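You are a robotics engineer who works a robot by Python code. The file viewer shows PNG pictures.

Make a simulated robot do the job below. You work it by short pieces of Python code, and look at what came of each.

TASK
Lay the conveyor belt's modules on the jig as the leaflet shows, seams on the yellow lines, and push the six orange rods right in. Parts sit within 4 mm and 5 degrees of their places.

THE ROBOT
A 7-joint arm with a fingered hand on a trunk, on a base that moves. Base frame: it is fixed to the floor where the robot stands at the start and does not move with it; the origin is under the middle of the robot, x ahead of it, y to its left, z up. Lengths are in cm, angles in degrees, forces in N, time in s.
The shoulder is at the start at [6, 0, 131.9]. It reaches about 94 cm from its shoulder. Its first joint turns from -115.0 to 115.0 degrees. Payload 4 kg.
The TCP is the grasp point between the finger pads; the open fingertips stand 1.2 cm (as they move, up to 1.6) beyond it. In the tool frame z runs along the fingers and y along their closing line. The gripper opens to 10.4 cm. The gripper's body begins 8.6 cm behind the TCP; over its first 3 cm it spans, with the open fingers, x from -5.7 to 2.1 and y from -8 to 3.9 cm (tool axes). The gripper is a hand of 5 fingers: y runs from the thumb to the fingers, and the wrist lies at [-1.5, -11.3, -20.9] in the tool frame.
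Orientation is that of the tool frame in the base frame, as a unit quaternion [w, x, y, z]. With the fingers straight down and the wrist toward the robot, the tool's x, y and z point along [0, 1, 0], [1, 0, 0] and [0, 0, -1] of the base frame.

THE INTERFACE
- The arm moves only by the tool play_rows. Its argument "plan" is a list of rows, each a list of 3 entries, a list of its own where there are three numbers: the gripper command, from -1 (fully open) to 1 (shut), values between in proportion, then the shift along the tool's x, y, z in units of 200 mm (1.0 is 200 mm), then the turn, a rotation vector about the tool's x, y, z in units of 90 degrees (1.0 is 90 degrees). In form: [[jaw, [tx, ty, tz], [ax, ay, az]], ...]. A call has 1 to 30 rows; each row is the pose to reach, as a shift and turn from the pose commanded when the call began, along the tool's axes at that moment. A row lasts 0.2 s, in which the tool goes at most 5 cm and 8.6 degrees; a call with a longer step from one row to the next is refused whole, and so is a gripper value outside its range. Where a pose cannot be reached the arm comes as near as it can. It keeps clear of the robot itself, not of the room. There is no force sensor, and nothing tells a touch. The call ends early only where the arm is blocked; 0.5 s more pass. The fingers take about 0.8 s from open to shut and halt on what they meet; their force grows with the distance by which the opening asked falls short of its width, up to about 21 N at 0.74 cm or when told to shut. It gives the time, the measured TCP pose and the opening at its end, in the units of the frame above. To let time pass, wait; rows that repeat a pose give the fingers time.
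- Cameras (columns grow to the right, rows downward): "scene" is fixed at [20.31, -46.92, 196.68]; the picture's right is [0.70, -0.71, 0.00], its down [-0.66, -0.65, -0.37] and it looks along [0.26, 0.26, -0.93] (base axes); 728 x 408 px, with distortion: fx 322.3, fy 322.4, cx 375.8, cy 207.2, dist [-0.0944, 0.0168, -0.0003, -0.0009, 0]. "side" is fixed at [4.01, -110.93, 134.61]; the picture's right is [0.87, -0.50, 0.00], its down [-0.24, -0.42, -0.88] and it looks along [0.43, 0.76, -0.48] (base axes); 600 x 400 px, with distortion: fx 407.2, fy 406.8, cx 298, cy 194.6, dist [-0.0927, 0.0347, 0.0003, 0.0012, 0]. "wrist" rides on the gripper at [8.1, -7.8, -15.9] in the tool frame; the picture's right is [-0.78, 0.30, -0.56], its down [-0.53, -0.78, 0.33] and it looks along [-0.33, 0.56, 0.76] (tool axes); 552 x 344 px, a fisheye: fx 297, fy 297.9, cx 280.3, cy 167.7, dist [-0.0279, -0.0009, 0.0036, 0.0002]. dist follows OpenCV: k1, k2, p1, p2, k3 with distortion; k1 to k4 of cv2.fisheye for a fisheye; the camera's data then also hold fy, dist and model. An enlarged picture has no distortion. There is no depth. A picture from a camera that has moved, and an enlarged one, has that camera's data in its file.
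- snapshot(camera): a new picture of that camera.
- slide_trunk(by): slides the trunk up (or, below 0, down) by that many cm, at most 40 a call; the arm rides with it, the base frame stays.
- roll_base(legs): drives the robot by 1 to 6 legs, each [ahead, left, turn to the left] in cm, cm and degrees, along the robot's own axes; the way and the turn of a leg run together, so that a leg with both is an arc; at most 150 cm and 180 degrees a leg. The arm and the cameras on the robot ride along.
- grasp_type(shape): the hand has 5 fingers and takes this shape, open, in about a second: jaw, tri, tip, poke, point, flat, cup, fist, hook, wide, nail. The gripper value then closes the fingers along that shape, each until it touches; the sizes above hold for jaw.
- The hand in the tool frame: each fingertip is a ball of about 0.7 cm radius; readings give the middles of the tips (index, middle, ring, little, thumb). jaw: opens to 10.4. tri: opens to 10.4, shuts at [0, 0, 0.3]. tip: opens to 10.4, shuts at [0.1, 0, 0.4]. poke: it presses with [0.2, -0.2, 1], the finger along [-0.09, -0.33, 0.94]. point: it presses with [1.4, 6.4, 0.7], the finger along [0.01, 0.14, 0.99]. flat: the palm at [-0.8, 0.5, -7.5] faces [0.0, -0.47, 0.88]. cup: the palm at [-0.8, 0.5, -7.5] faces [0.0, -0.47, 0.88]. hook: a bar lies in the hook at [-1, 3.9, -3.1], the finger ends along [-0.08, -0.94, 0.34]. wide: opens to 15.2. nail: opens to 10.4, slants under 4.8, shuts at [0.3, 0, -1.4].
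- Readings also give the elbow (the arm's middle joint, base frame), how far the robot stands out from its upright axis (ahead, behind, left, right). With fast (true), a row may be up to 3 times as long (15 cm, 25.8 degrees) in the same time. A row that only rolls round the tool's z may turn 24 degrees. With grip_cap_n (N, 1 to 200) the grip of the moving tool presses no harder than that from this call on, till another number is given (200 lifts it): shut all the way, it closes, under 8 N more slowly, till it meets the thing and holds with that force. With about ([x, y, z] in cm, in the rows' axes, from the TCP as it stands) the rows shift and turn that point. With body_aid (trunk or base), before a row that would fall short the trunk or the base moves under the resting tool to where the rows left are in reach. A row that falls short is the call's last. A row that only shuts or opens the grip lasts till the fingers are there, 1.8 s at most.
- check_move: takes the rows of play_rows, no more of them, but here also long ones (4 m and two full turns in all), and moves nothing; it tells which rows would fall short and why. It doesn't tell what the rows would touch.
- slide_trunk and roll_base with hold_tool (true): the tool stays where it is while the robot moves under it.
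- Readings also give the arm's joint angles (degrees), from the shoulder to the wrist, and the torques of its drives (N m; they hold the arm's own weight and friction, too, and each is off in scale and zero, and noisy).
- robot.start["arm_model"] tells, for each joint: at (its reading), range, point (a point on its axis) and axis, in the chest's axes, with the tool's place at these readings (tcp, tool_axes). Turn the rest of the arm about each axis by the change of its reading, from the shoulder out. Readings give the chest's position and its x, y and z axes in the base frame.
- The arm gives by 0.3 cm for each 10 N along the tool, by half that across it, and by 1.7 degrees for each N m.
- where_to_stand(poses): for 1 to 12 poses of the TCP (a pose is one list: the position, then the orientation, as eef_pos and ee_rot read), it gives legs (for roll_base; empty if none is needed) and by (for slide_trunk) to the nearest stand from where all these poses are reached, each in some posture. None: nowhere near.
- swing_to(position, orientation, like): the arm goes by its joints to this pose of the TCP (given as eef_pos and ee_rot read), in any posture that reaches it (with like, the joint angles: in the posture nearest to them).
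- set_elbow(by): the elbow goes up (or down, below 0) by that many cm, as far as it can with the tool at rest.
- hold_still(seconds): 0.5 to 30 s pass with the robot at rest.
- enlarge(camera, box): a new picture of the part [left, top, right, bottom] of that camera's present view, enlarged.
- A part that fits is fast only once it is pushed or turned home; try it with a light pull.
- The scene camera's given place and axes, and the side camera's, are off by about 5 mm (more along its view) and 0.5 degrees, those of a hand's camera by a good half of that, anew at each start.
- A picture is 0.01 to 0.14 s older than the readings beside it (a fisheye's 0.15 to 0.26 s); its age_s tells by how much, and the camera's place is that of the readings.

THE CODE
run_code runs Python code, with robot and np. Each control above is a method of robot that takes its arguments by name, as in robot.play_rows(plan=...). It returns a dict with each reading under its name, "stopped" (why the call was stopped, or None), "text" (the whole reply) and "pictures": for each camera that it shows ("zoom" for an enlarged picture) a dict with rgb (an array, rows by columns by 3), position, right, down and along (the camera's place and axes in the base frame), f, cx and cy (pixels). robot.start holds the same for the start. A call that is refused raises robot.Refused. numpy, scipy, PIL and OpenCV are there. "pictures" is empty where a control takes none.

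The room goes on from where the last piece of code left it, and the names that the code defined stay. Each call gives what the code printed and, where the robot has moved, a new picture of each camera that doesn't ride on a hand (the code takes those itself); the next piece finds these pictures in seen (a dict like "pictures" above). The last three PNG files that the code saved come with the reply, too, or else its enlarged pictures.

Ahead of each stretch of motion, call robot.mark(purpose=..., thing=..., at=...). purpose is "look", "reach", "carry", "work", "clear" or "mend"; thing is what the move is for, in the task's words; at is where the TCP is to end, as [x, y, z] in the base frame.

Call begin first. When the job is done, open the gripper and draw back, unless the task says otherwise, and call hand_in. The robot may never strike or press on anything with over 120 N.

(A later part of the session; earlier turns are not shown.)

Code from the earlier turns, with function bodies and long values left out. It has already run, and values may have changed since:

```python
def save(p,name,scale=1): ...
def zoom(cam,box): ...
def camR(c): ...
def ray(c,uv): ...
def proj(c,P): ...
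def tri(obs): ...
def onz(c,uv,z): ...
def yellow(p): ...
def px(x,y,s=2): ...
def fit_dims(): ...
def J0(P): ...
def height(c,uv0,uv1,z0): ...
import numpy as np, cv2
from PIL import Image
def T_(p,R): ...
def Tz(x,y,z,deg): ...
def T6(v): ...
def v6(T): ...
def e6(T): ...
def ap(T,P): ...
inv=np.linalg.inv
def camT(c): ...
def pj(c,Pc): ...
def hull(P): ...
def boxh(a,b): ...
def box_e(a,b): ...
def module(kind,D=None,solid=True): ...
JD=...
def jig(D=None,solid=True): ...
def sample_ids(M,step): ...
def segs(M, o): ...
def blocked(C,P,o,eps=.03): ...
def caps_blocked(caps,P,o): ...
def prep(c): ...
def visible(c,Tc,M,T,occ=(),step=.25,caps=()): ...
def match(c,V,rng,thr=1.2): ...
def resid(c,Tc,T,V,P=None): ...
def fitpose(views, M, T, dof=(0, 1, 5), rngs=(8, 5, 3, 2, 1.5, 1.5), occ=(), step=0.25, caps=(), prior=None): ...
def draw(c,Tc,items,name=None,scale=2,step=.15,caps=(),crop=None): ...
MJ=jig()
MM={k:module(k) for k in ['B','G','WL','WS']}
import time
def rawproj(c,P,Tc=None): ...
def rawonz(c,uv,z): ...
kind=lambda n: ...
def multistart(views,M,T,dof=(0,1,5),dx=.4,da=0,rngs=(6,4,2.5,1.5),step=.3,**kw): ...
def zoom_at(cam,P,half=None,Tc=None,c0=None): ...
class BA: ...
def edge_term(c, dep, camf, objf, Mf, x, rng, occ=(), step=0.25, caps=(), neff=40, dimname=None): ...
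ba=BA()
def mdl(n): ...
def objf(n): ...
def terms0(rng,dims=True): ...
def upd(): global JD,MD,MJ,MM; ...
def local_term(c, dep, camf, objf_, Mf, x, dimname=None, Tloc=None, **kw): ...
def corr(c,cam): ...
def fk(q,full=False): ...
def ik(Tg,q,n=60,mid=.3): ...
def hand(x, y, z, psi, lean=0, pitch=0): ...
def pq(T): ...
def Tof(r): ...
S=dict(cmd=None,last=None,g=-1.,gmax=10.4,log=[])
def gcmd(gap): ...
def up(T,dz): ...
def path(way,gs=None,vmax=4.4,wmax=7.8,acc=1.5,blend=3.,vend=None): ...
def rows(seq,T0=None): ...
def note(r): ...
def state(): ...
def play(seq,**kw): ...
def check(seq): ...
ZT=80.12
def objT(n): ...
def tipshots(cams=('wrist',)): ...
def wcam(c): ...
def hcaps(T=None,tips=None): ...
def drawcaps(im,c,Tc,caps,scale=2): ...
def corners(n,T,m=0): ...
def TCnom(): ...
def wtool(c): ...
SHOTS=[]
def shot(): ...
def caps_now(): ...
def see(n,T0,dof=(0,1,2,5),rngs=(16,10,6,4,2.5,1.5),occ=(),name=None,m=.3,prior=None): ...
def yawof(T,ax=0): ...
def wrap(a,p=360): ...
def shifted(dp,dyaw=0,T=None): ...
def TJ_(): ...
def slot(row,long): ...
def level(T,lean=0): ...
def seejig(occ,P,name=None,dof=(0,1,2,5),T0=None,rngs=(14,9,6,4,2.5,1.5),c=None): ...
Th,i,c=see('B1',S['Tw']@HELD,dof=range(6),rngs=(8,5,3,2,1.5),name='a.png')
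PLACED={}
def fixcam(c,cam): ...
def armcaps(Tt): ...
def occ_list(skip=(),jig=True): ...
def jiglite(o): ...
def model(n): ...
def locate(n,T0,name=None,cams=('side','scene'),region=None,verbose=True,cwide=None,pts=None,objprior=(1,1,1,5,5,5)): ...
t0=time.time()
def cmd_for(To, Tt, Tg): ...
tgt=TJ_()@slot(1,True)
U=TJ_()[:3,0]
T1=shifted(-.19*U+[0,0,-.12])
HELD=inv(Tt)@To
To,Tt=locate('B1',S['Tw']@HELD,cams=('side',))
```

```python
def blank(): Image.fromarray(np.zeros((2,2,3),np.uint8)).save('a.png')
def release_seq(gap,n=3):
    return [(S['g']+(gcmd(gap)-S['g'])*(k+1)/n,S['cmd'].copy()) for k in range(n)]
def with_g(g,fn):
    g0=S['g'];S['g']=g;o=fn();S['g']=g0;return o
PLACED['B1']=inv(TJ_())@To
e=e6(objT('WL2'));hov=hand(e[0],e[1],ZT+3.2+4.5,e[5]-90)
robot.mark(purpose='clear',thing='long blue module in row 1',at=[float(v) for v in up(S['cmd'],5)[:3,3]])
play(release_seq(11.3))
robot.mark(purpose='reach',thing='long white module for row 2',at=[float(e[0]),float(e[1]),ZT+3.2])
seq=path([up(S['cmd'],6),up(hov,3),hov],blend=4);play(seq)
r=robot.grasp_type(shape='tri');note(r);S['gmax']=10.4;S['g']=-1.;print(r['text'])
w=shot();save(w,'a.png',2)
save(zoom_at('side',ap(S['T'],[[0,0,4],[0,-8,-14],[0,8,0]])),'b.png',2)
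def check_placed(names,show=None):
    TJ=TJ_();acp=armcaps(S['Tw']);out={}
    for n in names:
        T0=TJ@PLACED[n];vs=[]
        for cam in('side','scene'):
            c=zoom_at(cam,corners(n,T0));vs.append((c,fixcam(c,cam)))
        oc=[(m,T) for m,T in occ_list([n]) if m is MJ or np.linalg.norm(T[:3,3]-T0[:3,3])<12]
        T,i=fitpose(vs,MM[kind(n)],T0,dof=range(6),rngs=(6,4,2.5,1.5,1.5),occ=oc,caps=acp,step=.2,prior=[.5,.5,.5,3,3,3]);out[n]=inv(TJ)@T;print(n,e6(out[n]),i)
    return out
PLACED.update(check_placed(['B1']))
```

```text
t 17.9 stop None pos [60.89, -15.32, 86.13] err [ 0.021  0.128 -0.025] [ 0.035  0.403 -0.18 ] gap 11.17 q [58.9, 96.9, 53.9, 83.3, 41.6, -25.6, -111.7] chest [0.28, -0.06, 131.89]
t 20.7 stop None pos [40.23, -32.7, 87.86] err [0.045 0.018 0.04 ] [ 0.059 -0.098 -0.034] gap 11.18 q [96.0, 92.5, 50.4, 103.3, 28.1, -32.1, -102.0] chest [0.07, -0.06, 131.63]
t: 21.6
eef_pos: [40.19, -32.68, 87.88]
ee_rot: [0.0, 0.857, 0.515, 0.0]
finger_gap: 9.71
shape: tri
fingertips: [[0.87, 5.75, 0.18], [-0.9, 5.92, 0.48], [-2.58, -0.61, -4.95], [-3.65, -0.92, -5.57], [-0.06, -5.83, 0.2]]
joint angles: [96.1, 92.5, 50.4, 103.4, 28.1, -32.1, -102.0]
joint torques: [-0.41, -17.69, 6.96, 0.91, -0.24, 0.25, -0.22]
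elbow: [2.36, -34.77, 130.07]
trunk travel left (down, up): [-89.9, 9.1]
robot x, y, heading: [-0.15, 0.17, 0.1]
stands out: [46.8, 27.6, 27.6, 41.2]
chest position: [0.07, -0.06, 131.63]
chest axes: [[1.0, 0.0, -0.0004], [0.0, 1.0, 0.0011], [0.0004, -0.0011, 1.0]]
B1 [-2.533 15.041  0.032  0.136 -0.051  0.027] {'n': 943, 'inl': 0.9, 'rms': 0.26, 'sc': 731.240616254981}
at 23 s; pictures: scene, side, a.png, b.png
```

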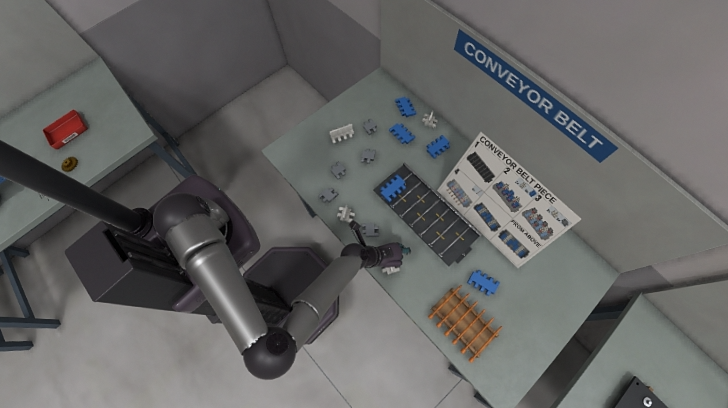

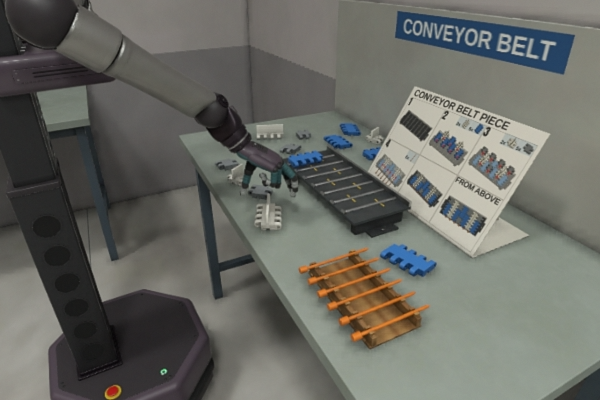

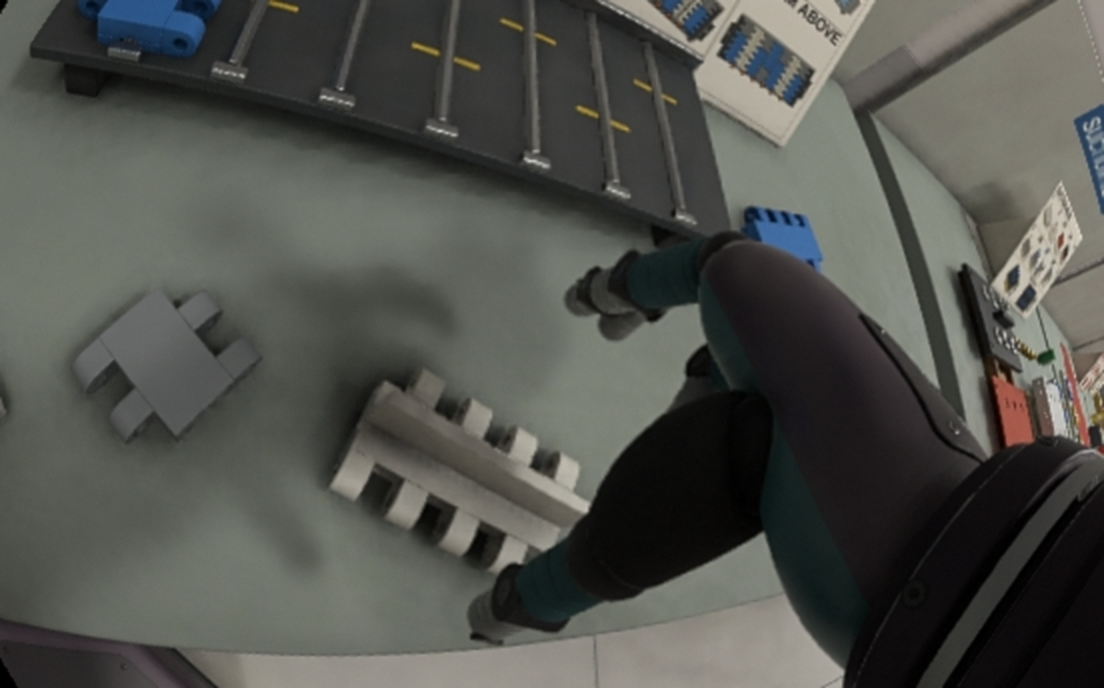

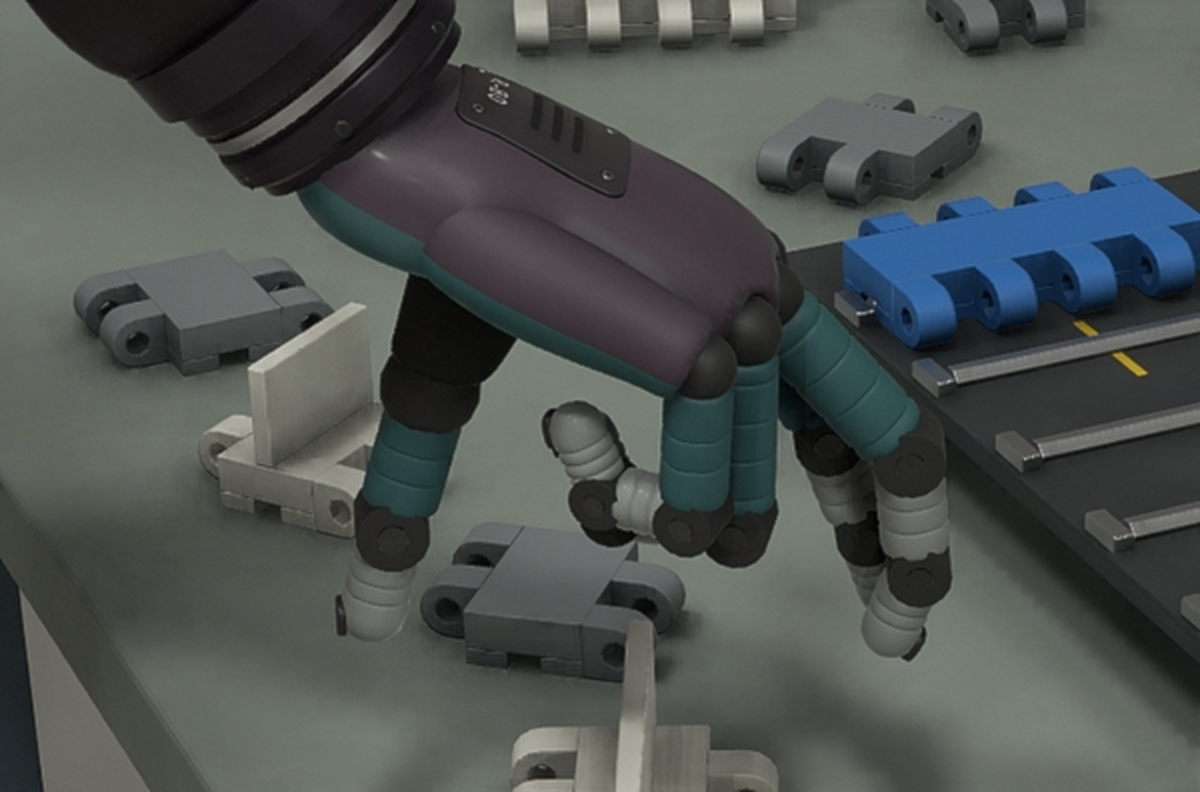

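```python
ba.x['wrist']=v6(inv(TCnom())@T_([.05,-.12,-.08],np.eye(3))@TCnom()@T6(ba.x['wrist']));print(ba.x['wrist'])
def caps_now():
    tips=np.array(S['last']['fingertips']);T=S['Tw']
    th=tips[4];cm=np.array([.6,-1.9,-10.5]);u=(cm-th);u/=np.linalg.norm(u)
    C=[(th,th+[0,0,-2.3],.9),(th+[0,0,-2.3],th+u*5.5+[0,-.2,0],1.15),(th+u*6.3+[0,-.3,0],cm,1.65),(np.array([.3,-1.5,-12]),np.array([0,-5,-14.]),2.2),(np.array([-2,-1.,-10.5]),np.array([-2,-5,-14.]),2.4)]
    if th[1]>-3.5: C=[(th,th+[0,-1.1,-2.1],.9),(th+[0,-1.1,-2.1],np.array([.2,(th[1]-1.1-2.6)/2-.3,-5.3]),1.15),(np.array([.3,(th[1]-1.1-2.6)/2-.3,-6]),cm,1.65)]+C[3:]
    mc=np.array([[1.2,1.6,-8.4],[-.9,2.2,-8.4],[-2.9,2,-8.5],[-4.6,1.3,-9.]])
    for t,m in zip(tips[:4],mc):
        if t[2]<-4.2 and t[1]<1:
            k=m+[.2,.6,4.5];C+=[(t,k+[0,-2.4,.2],.85),(k+[0,-2.4,.2],k,.95),(k,m,1.15),(m,np.array([m[0]*.6-.5,-5,-14.5]),1.5)];continue
        d=t-m;L=np.linalg.norm(d);h=np.sqrt(max(5.1**2-(L/2)**2,0))*.85;n=np.array([0,d[2],-d[1]]);n/=np.linalg.norm(n)
        k=(t+m)/2+n*h;C+=[(t,k,.88),(k,m,1.15),(m,np.array([m[0]*.6-.5,-5,-14.5]),1.5)]
    return [(ap(T,a),ap(T,b),r) for a,b,r in C]
def seefine(n,T0,name=None):
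    T,i,c=see(n,T0);T,i,c=see(n,T,dof=range(6),rngs=(3,2,1.5),name=name,prior=[1,1,1,.3,.3,2]);print(n,e6(T),i);return T
Tm=seefine('WL2',objT('WL2'),'a.png')
tg=ap(Tm,[0,0,3.2]);dp=tg-S['Tw'][:3,3];dy=wrap(yawof(Tm)-yawof(S['Tw'],0),180);print(dp,dy)
T1=shifted(dp,dy)
play(path([up(T1,2.),T1],[gcmd(4),gcmd(2.2)],acc=.5,blend=1));print(S['last']['fingertips'])
shot();Tm=seefine('WL2',Tm,'b.png');print('in tool',e6(inv(S['Tw'])@Tm))
save(zoom_at('side',ap(S['T'],[[0,0,3],[0,0,-5]])),'c.png',2)
```

```text
[-0.098 -0.076 -0.141 -0.242 -0.045 -0.297]
WL2 [ 40.073 -32.579  80.067   0.243  -0.359  61.963] {'n': 509, 'inl': 0.78, 'rms': 0.36, 'sc': 315.49967480530336}
[-0.069  0.034 -4.594] -0.04168751004455373
t 29.0 stop None pos [40.17, -32.53, 83.53] err [0.053 0.154 0.304] [0.    0.    0.165] gap 2.36 q [96.2, 99.7, 49.3, 98.1, 22.8, -31.5, -102.4] chest [0.07, -0.06, 131.6]
[[0.84, 1.69, 0.37], [-0.85, 1.69, 0.27], [-2.5, -0.7, -5.59], [-3.7, -0.9, -6.19], [-0.08, -1.74, 0.2]]
WL2 [ 40.162 -32.643  79.992   0.032  -0.334  61.906] {'n': 333, 'inl': 0.81, 'rms': 0.35, 'sc': 205.74212763204102}
in tool [ -0.063   0.009   3.289 179.957   0.251   0.045]
at 29 s; pictures: scene, side, a.png, b.png, c.png
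```

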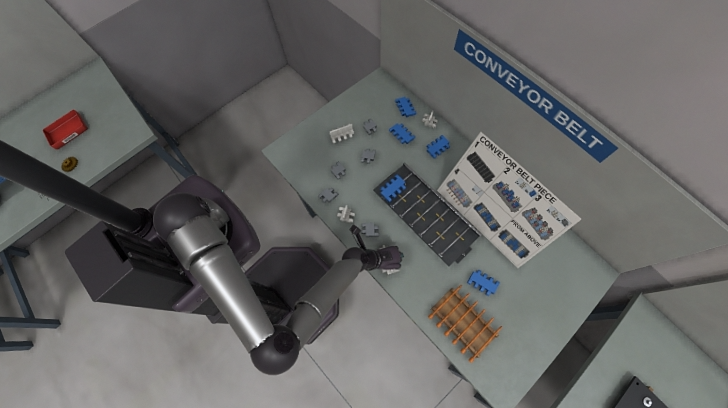

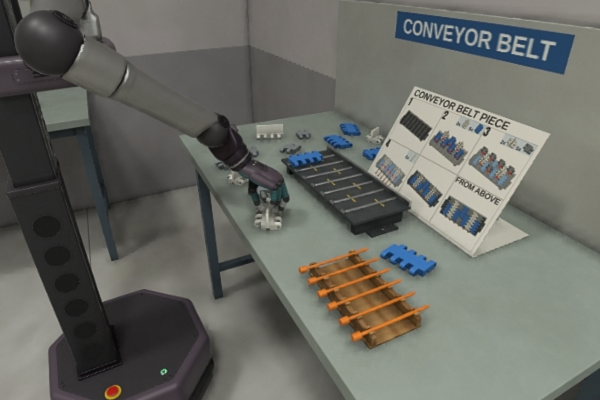

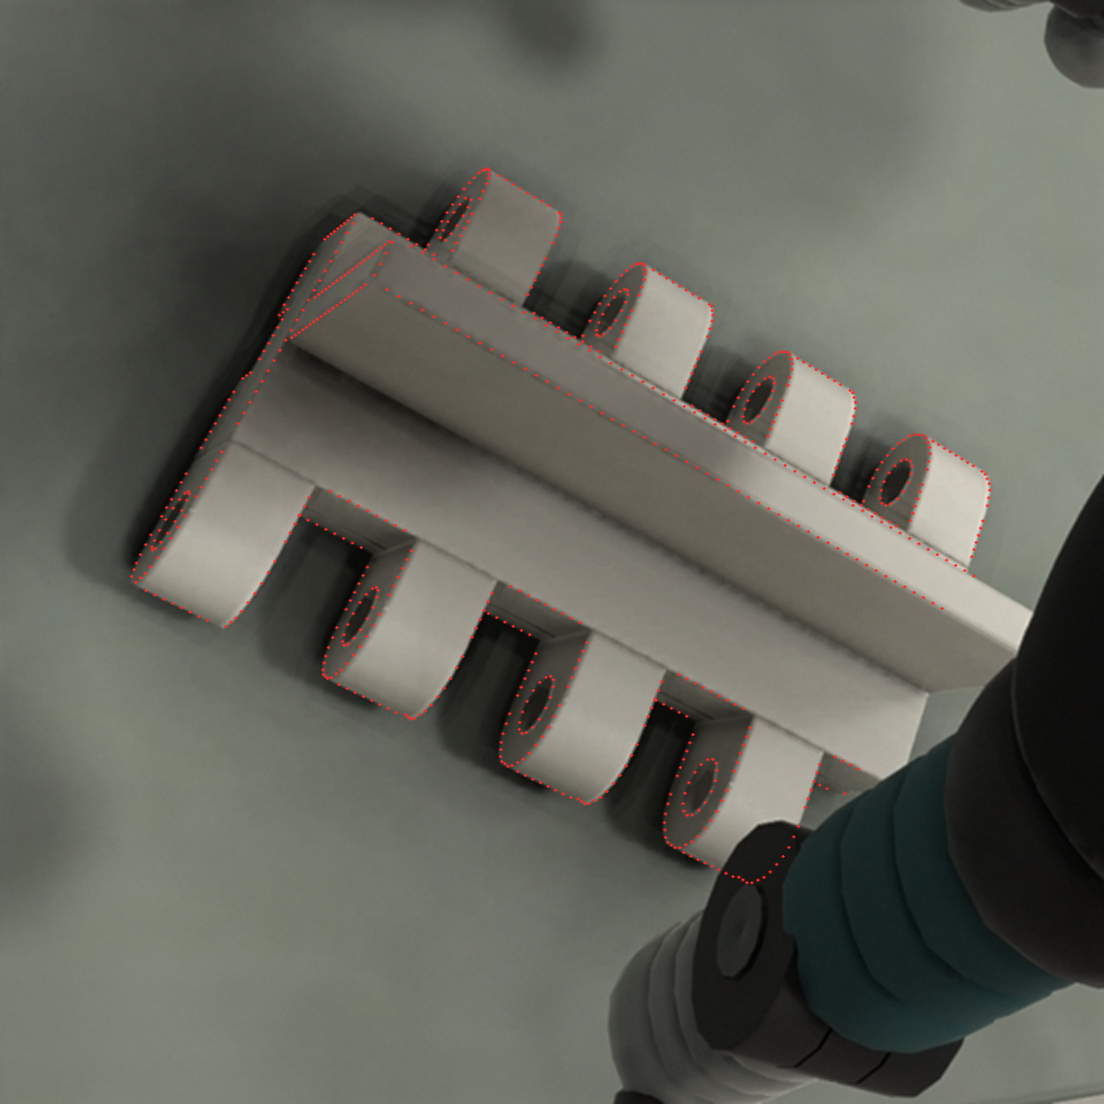

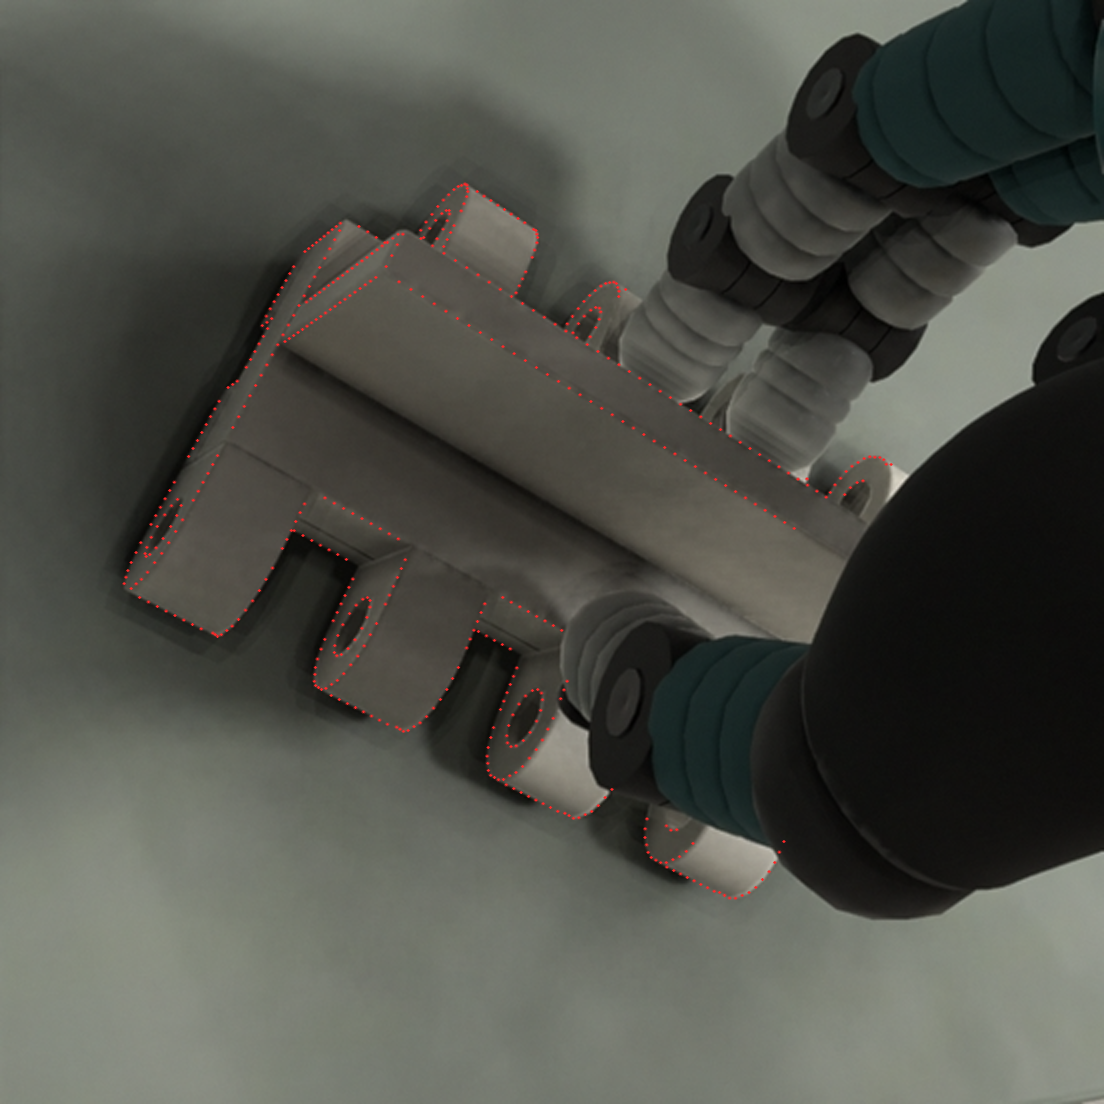

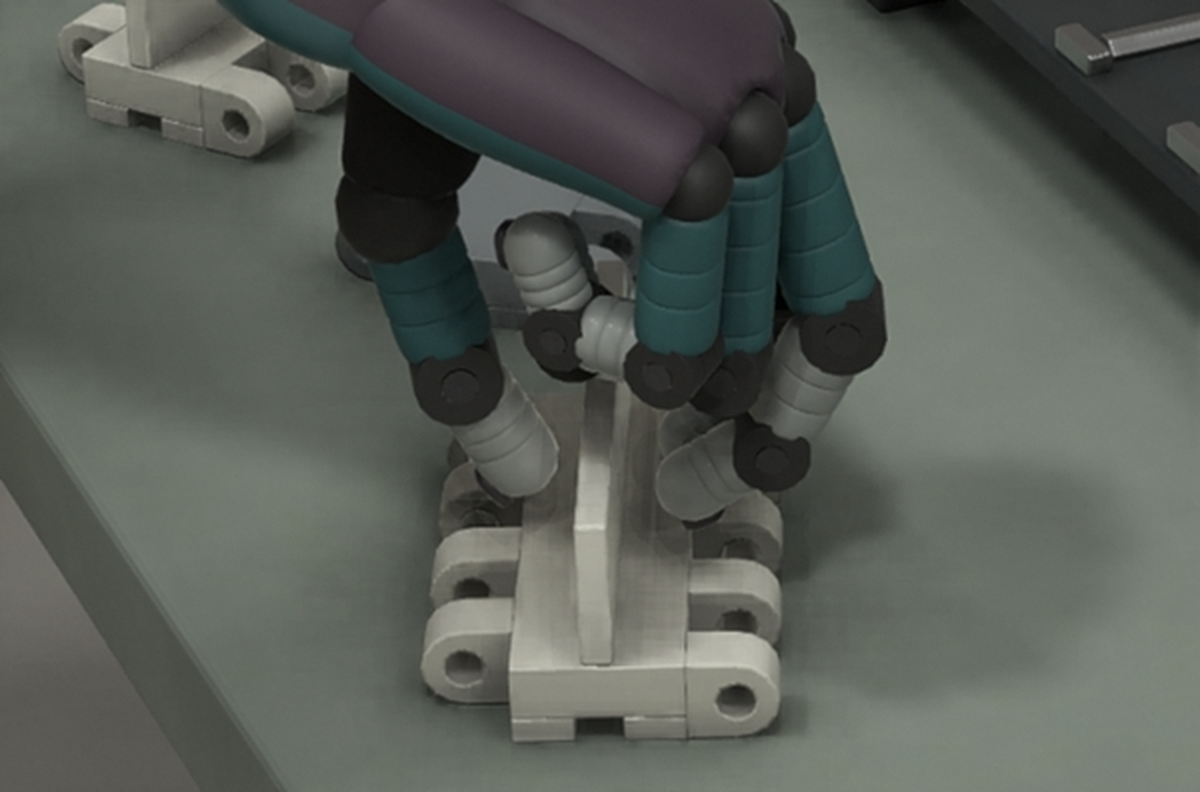

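```python
r=play([(1.,S['cmd'].copy())],grip_cap_n=12);print(r['fingertips'])
shot();Th,i,c=see('WL2',Tm,dof=range(6),rngs=(10,6,4,2.5,1.5),name='a.png');HELD=inv(S['Tw'])@Th;print(i,'in tool',e6(HELD))
tgt=TJ_()@slot(2,True);hov=level(up(tgt,2.3)@inv(HELD));print(e6(hov))
seq=path([up(S['cmd'],9),up(hov,3.),hov],blend=5,acc=1.2);check(seq)
save(zoom_at('side',ap(S['T'],[[0,0,3],[0,0,-5]])),'c.png',2)
```

```text
t 30.9 stop None pos [40.01, -32.68, 83.24] err [-0.107  0.004  0.014] [0.    0.    0.165] gap 0.47 q [96.2, 99.8, 49.2, 98.1, 22.7, -31.4, -102.4] chest [0.07, -0.06, 131.59]
[[0.78, 0.7, 0.4], [-1.03, 0.71, 0.26], [-2.51, -0.71, -6.07], [-3.54, -0.81, -6.75], [-0.06, -0.9, 0.14]]
{'n': 367, 'inl': 0.8, 'rms': 0.35, 'sc': 216.10666342656435} in tool [ -0.048  -0.042   3.197 179.928   0.225   1.314]
[ 65.686 -21.043  90.084 180.      0.     -2.052]
15 rows: every row is in reach
fingertips at the last pose, as now bent (base frame): [[66.5, -21.7, 89.7], [64.7, -21.6, 89.8], [63.2, -20.1, 96.2], [62.1, -20.0, 96.8], [65.7, -20.0, 89.9]]
at 31 s; pictures: scene, side, a.png, c.png
```

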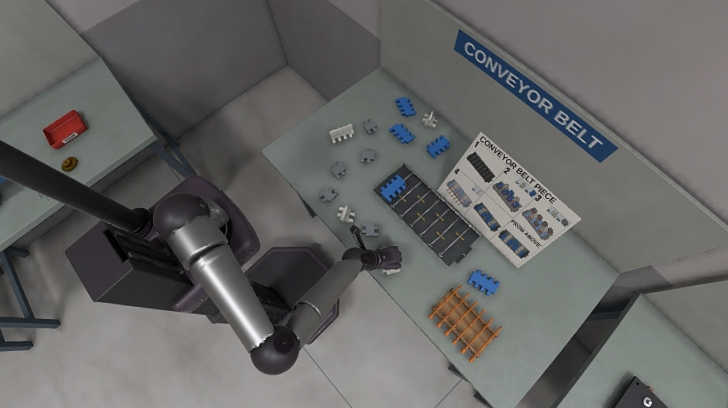

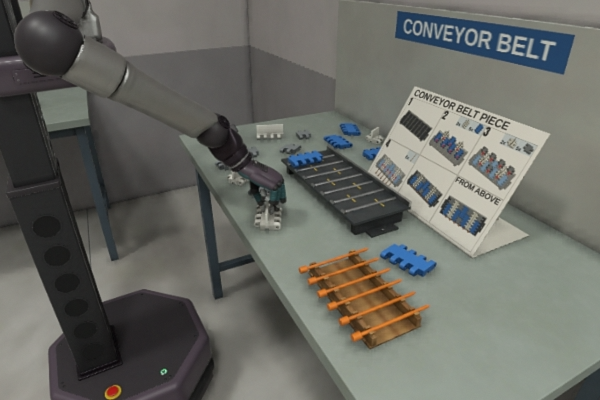

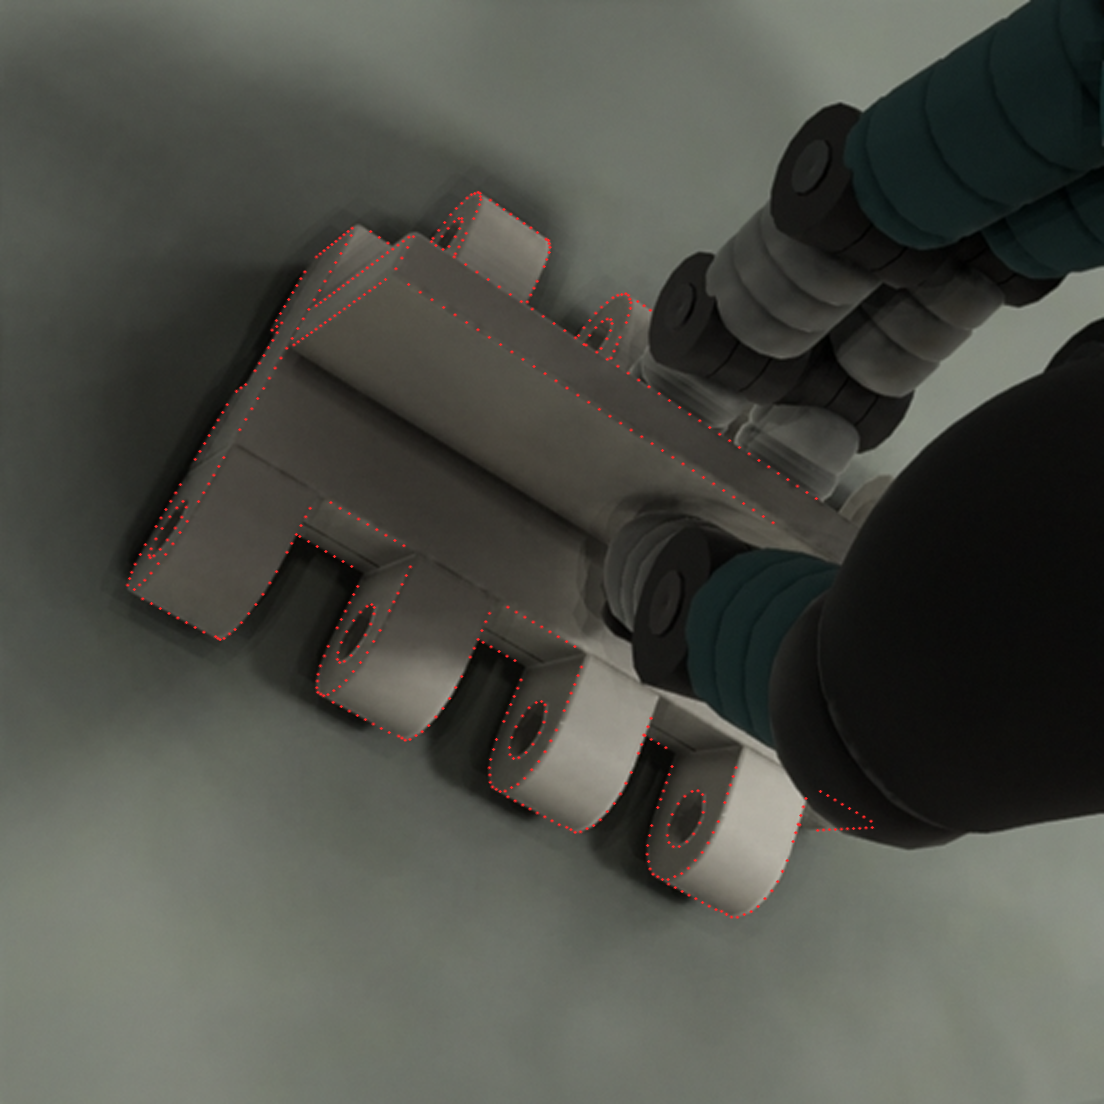

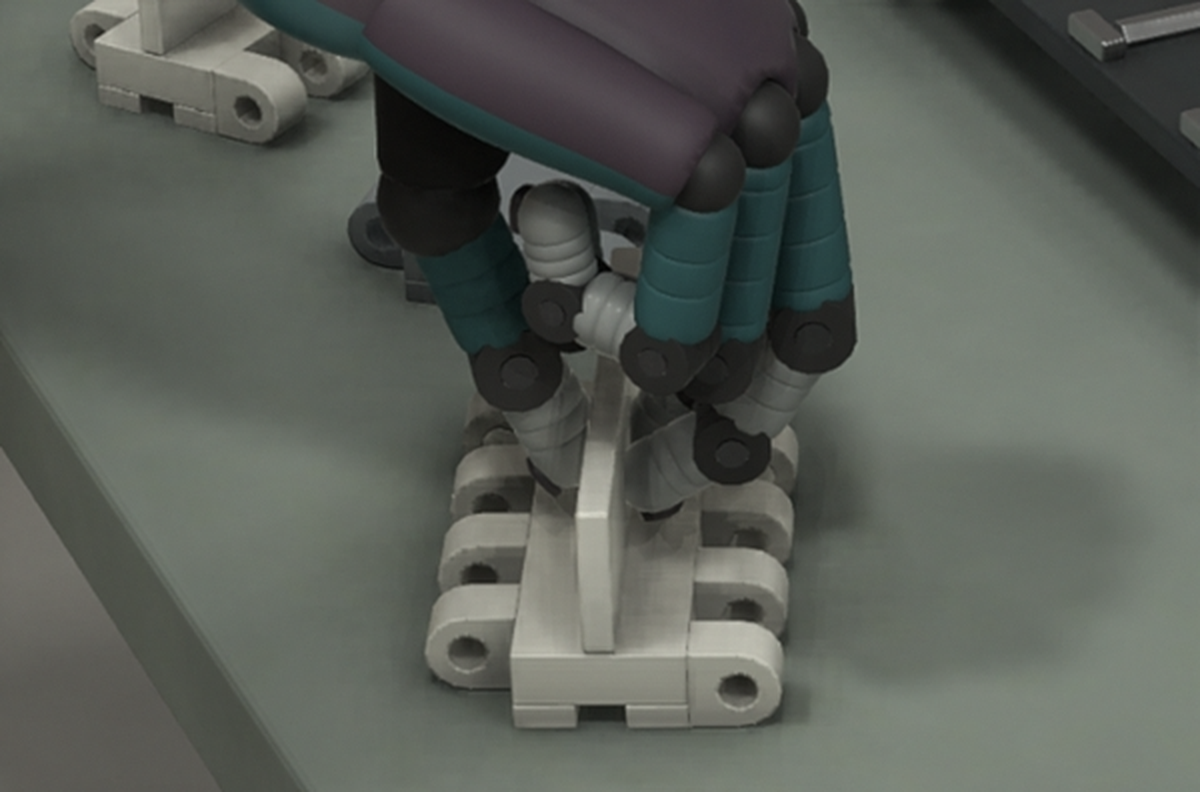

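```python
robot.mark(purpose='carry',thing='long white module to row 2',at=[float(v) for v in up(hov,-2.3)[:3,3]])
r=play(seq);print(r['fingertips'])
shot();To,Tt=locate('WL2',S['Tw']@HELD,name=True,cwide=[[130,40,330,240],[130,170,304,344],[270,190,424,344]])
```

```text
t 34.5 stop None pos [65.8, -20.89, 90.15] err [0.114 0.153 0.066] [ 0.117  0.113 -0.125] gap 0.43 q [36.8, 105.5, 78.5, 53.0, 49.9, -87.3, -62.6] chest [0.21, -0.07, 131.52]
[[0.78, 0.7, 0.4], [-1.01, 0.55, 0.31], [-2.47, -0.36, -6.51], [-3.73, -0.49, -7.09], [-0.06, -0.9, 0.14]]
 fit {'n': 353, 'inl': 0.83, 'rms': 0.33, 'sc': 236.3989495514911} d [ 0.063 -0.104 -0.019 -0.172  0.201 -0.043] o [-0.016 -0.021 -0.064  0.251 -0.108 -0.013] [('held', 408, 0.76), ('jig', 416, 0.94), ('jig', 151, 0.85), ('B1', 211, 0.77), ('B1', 139, 0.76), ('side', 411, 0.87), ('scene', 279, 0.87)]
  WL2 in jig [ 2.696 10.248  2.389  3.491  0.44  -1.184] | in tool [  -0.092   -0.193    3.234 -176.465   -0.088    2.31 ] | tool-cmd [0.256 0.089 0.126]
at 35 s; pictures: scene, side, a.png, b.png, c.png
```

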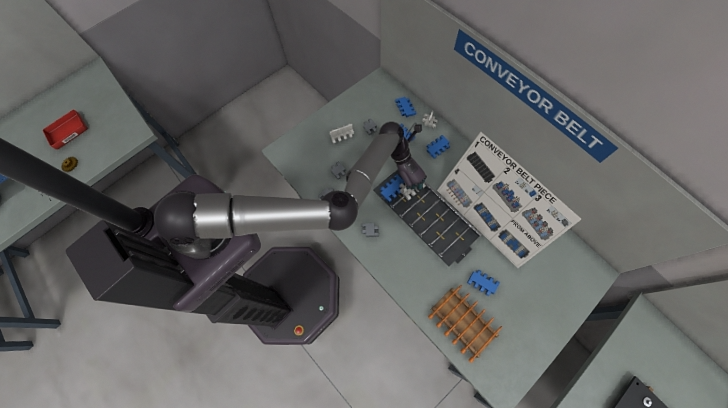

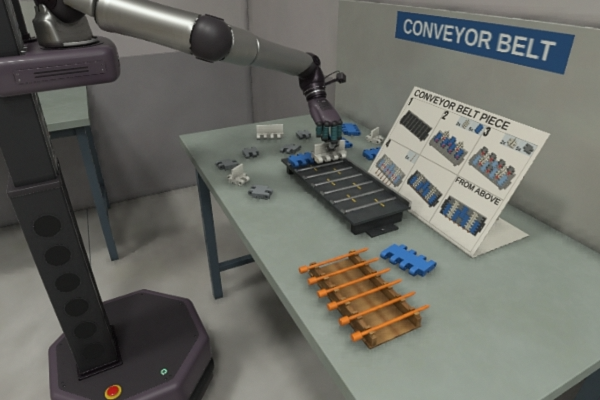

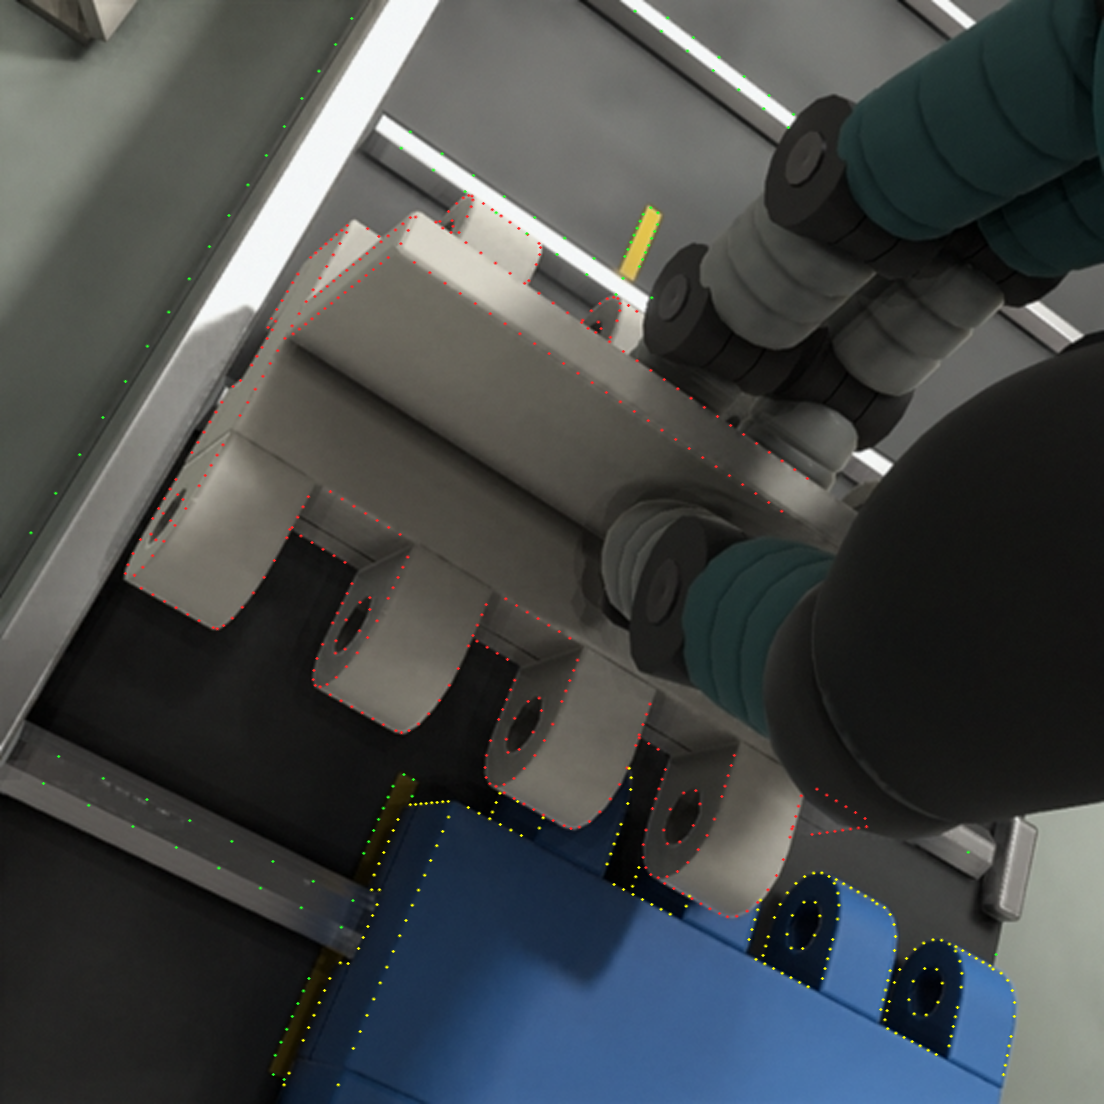

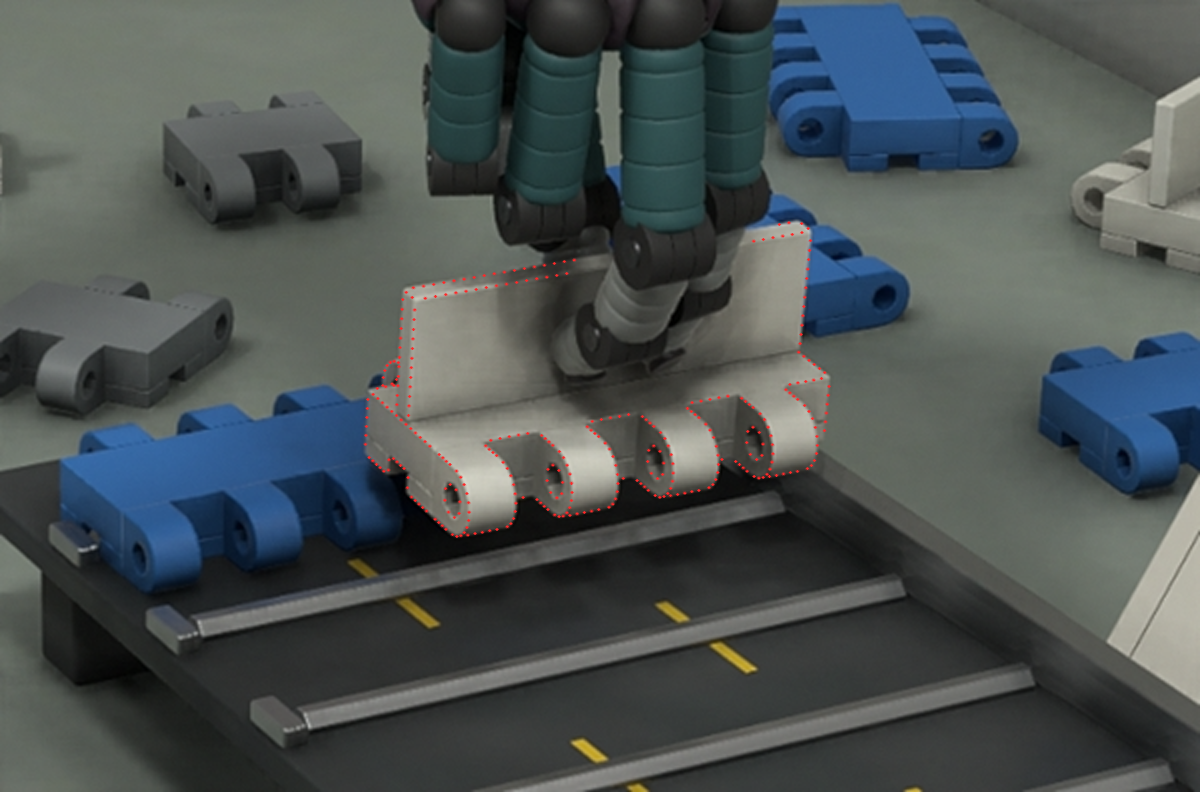

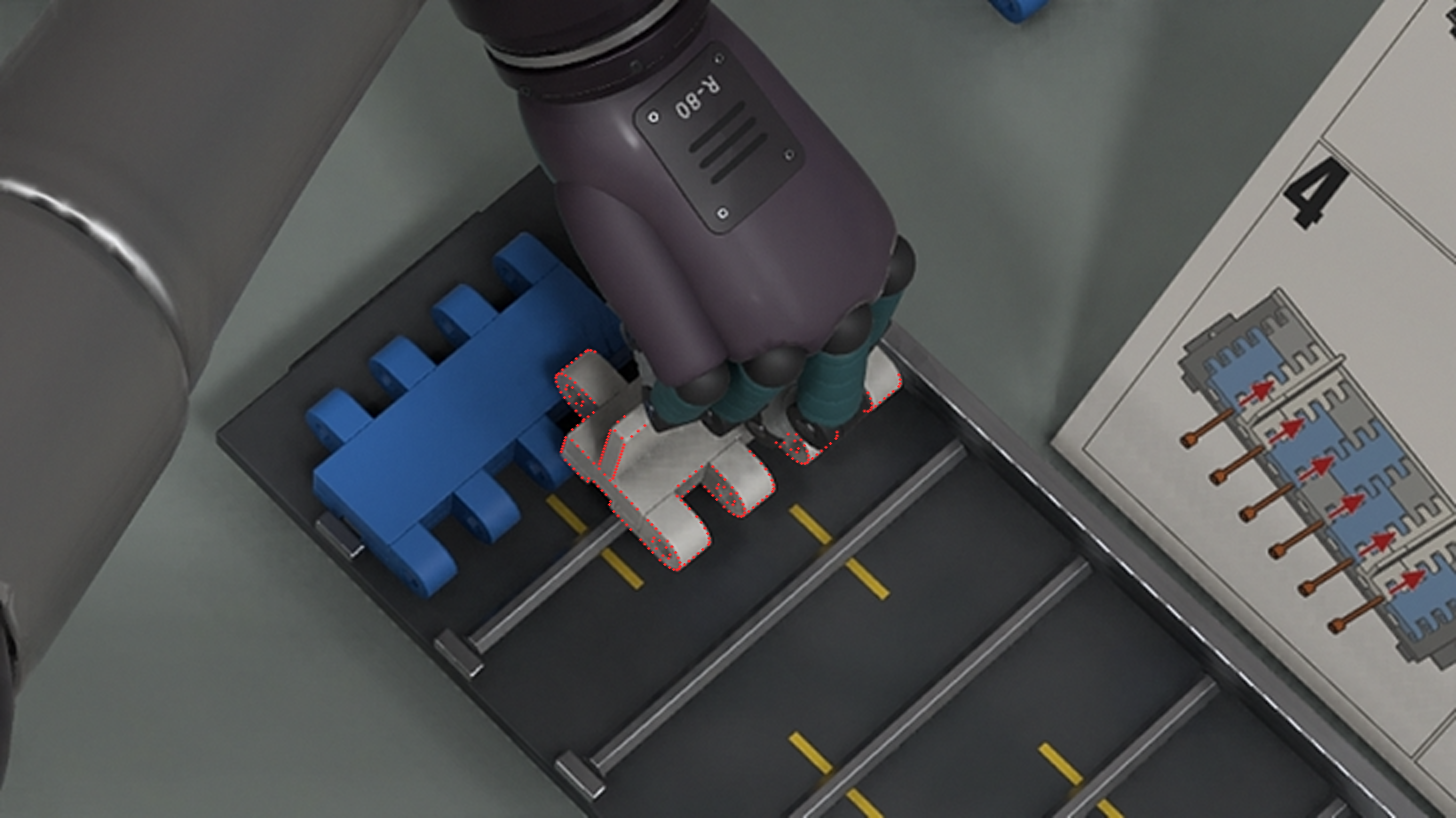

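```python
CW90=[[130,40,330,240],[130,170,304,344],[270,190,424,344]]
tgt=TJ_()@slot(2,True)@Tz(-.01,0.02,0,0);HELD=inv(Tt)@To
play(path([cmd_for(To,Tt,up(tgt,1.75))],acc=.4))
shot();To,Tt=locate('WL2',S['Tw']@HELD,cwide=CW90);blank()
```

```text
t 35.7 stop None pos [65.52, -20.83, 89.51] err [0.058 0.229 0.06 ] [ 0.307 -0.075 -0.037] gap 0.43 q [36.3, 105.9, 76.3, 54.1, 47.5, -87.4, -60.4] chest [0.21, -0.06, 131.52]
 fit {'n': 354, 'inl': 0.84, 'rms': 0.32, 'sc': 243.56559915863903} d [-0.054 -0.105  0.177  0.525  0.291 -0.222] o [-0.025 -0.057 -0.113  0.213 -0.27   0.147] [('held', 405, 0.57), ('jig', 423, 0.75), ('jig', 144, 0.63), ('B1', 210, 0.76), ('jig', 11, 0.64), ('B1', 142, 0.69), ('side', 416, 0.73), ('scene', 301, 0.84)]
  WL2 in jig [ 2.486 10.078  1.799  1.041 -0.275 -0.031] | in tool [  -0.09    -0.168    3.296 -176.334    0.076    2.184] | tool-cmd [0.24  0.125 0.238]
at 36 s; pictures: scene, side
```

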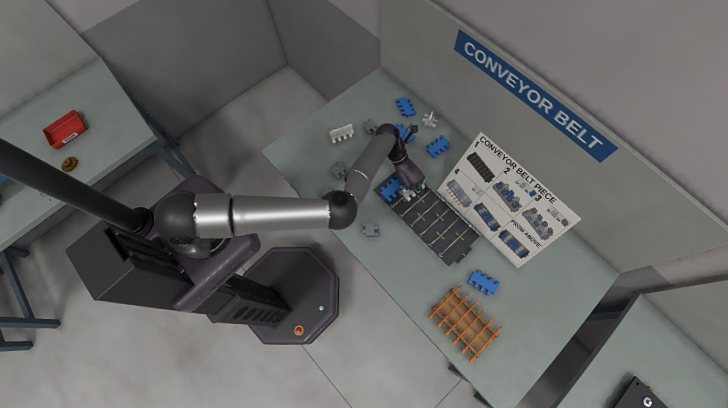

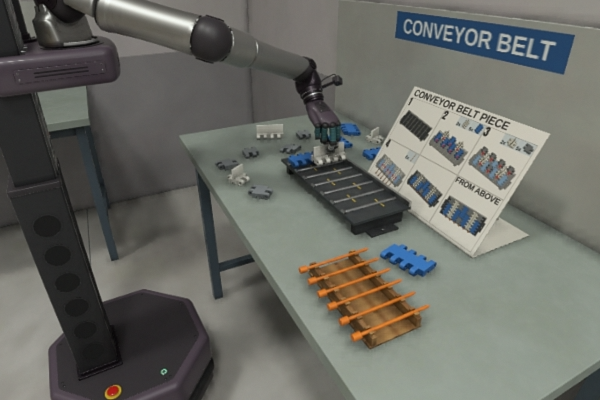

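```python
shot();To,Tt=locate('WL2',S['Tw']@HELD,cwide=CW90);blank()
print(e6(camT(SHOTS[-1]['w']))-e6(camT(SHOTS[-2]['w'])))
```

```text
fit {'n': 355, 'inl': 0.84, 'rms': 0.33, 'sc': 240.46240236709053} d [-0.058 -0.105  0.179  0.531  0.235 -0.221] o [-0.026 -0.059 -0.107  0.142 -0.178  0.127] [('held', 406, 0.57), ('jig', 424, 0.77), ('jig', 145, 0.63), ('B1', 210, 0.8), ('jig', 10, 0.7), ('B1', 142, 0.68), ('side', 416, 0.73), ('scene', 300, 0.85)]
  WL2 in jig [ 2.484 10.077  1.801  1.059 -0.267 -0.036] | in tool [  -0.077   -0.168    3.296 -176.32     0.013    2.193] | tool-cmd [0.222 0.124 0.239]
[0. 0. 0. 0. 0. 0.]
at 36 s; pictures: none, as the robot has not moved
```

```python
TJ=TJ_();acp=armcaps(S['Tw']);vs=[]
for cam in('side','scene'):
    c=zoom_at(cam,corners('WL2',To));vs.append((c,fixcam(c,cam)))
for T0 in [To,up(tgt,1.75),up(tgt,1.9)]:
    T,i=fitpose(vs,MM['WL'],T0,dof=range(6),rngs=(6,4,2.5,1.5,1.5),occ=occ_list(),caps=acp,step=.2,prior=[.5,.5,.5,3,3,3]);print(e6(inv(TJ)@T),i)
Th,i,c=see('WL2',S['Tw']@HELD,dof=range(6),rngs=(6,4,2.5,1.5,1.5));print(e6(inv(TJ)@Th),i,e6(inv(S['Tw'])@Th))
Tb,i,c=see('B1',TJ@PLACED['B1'],dof=range(6),rngs=(10,6,4,2.5,1.5,1.5),occ=[(MM['WL'],Th)],name='b.png');print(e6(inv(TJ)@Tb),i,e6(PLACED['B1']@inv(Tb)@Th))
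draw(vs[0][0],vs[0][1],[(MM['WL'],T),(MM['B'],TJ@PLACED['B1'])],'a.png',caps=acp);
```

```text
[ 2.473 10.042  1.791  0.472 -0.181 -0.129] {'n': 717, 'inl': 0.79, 'rms': 0.31, 'sc': 487.7310971971374}
[ 2.474 10.043  1.79   0.462 -0.193 -0.128] {'n': 717, 'inl': 0.79, 'rms': 0.32, 'sc': 486.79354752812674}
[ 2.473 10.042  1.79   0.461 -0.191 -0.129] {'n': 717, 'inl': 0.79, 'rms': 0.32, 'sc': 486.92282267287777}
[ 2.575 10.213  1.728  0.416 -0.338  0.052] {'n': 355, 'inl': 0.83, 'rms': 0.33, 'sc': 238.85047398798616} [  -0.05    -0.219    3.187 -176.448   -0.187    2.32 ]
[-2.495 15.069 -0.257 -0.943 -0.46   0.437] {'n': 368, 'inl': 0.8, 'rms': 0.33, 'sc': 238.71532835406134} [ 2.516 10.113  1.888  1.493  0.079 -0.355]
at 36 s; pictures: b.png, a.png
```

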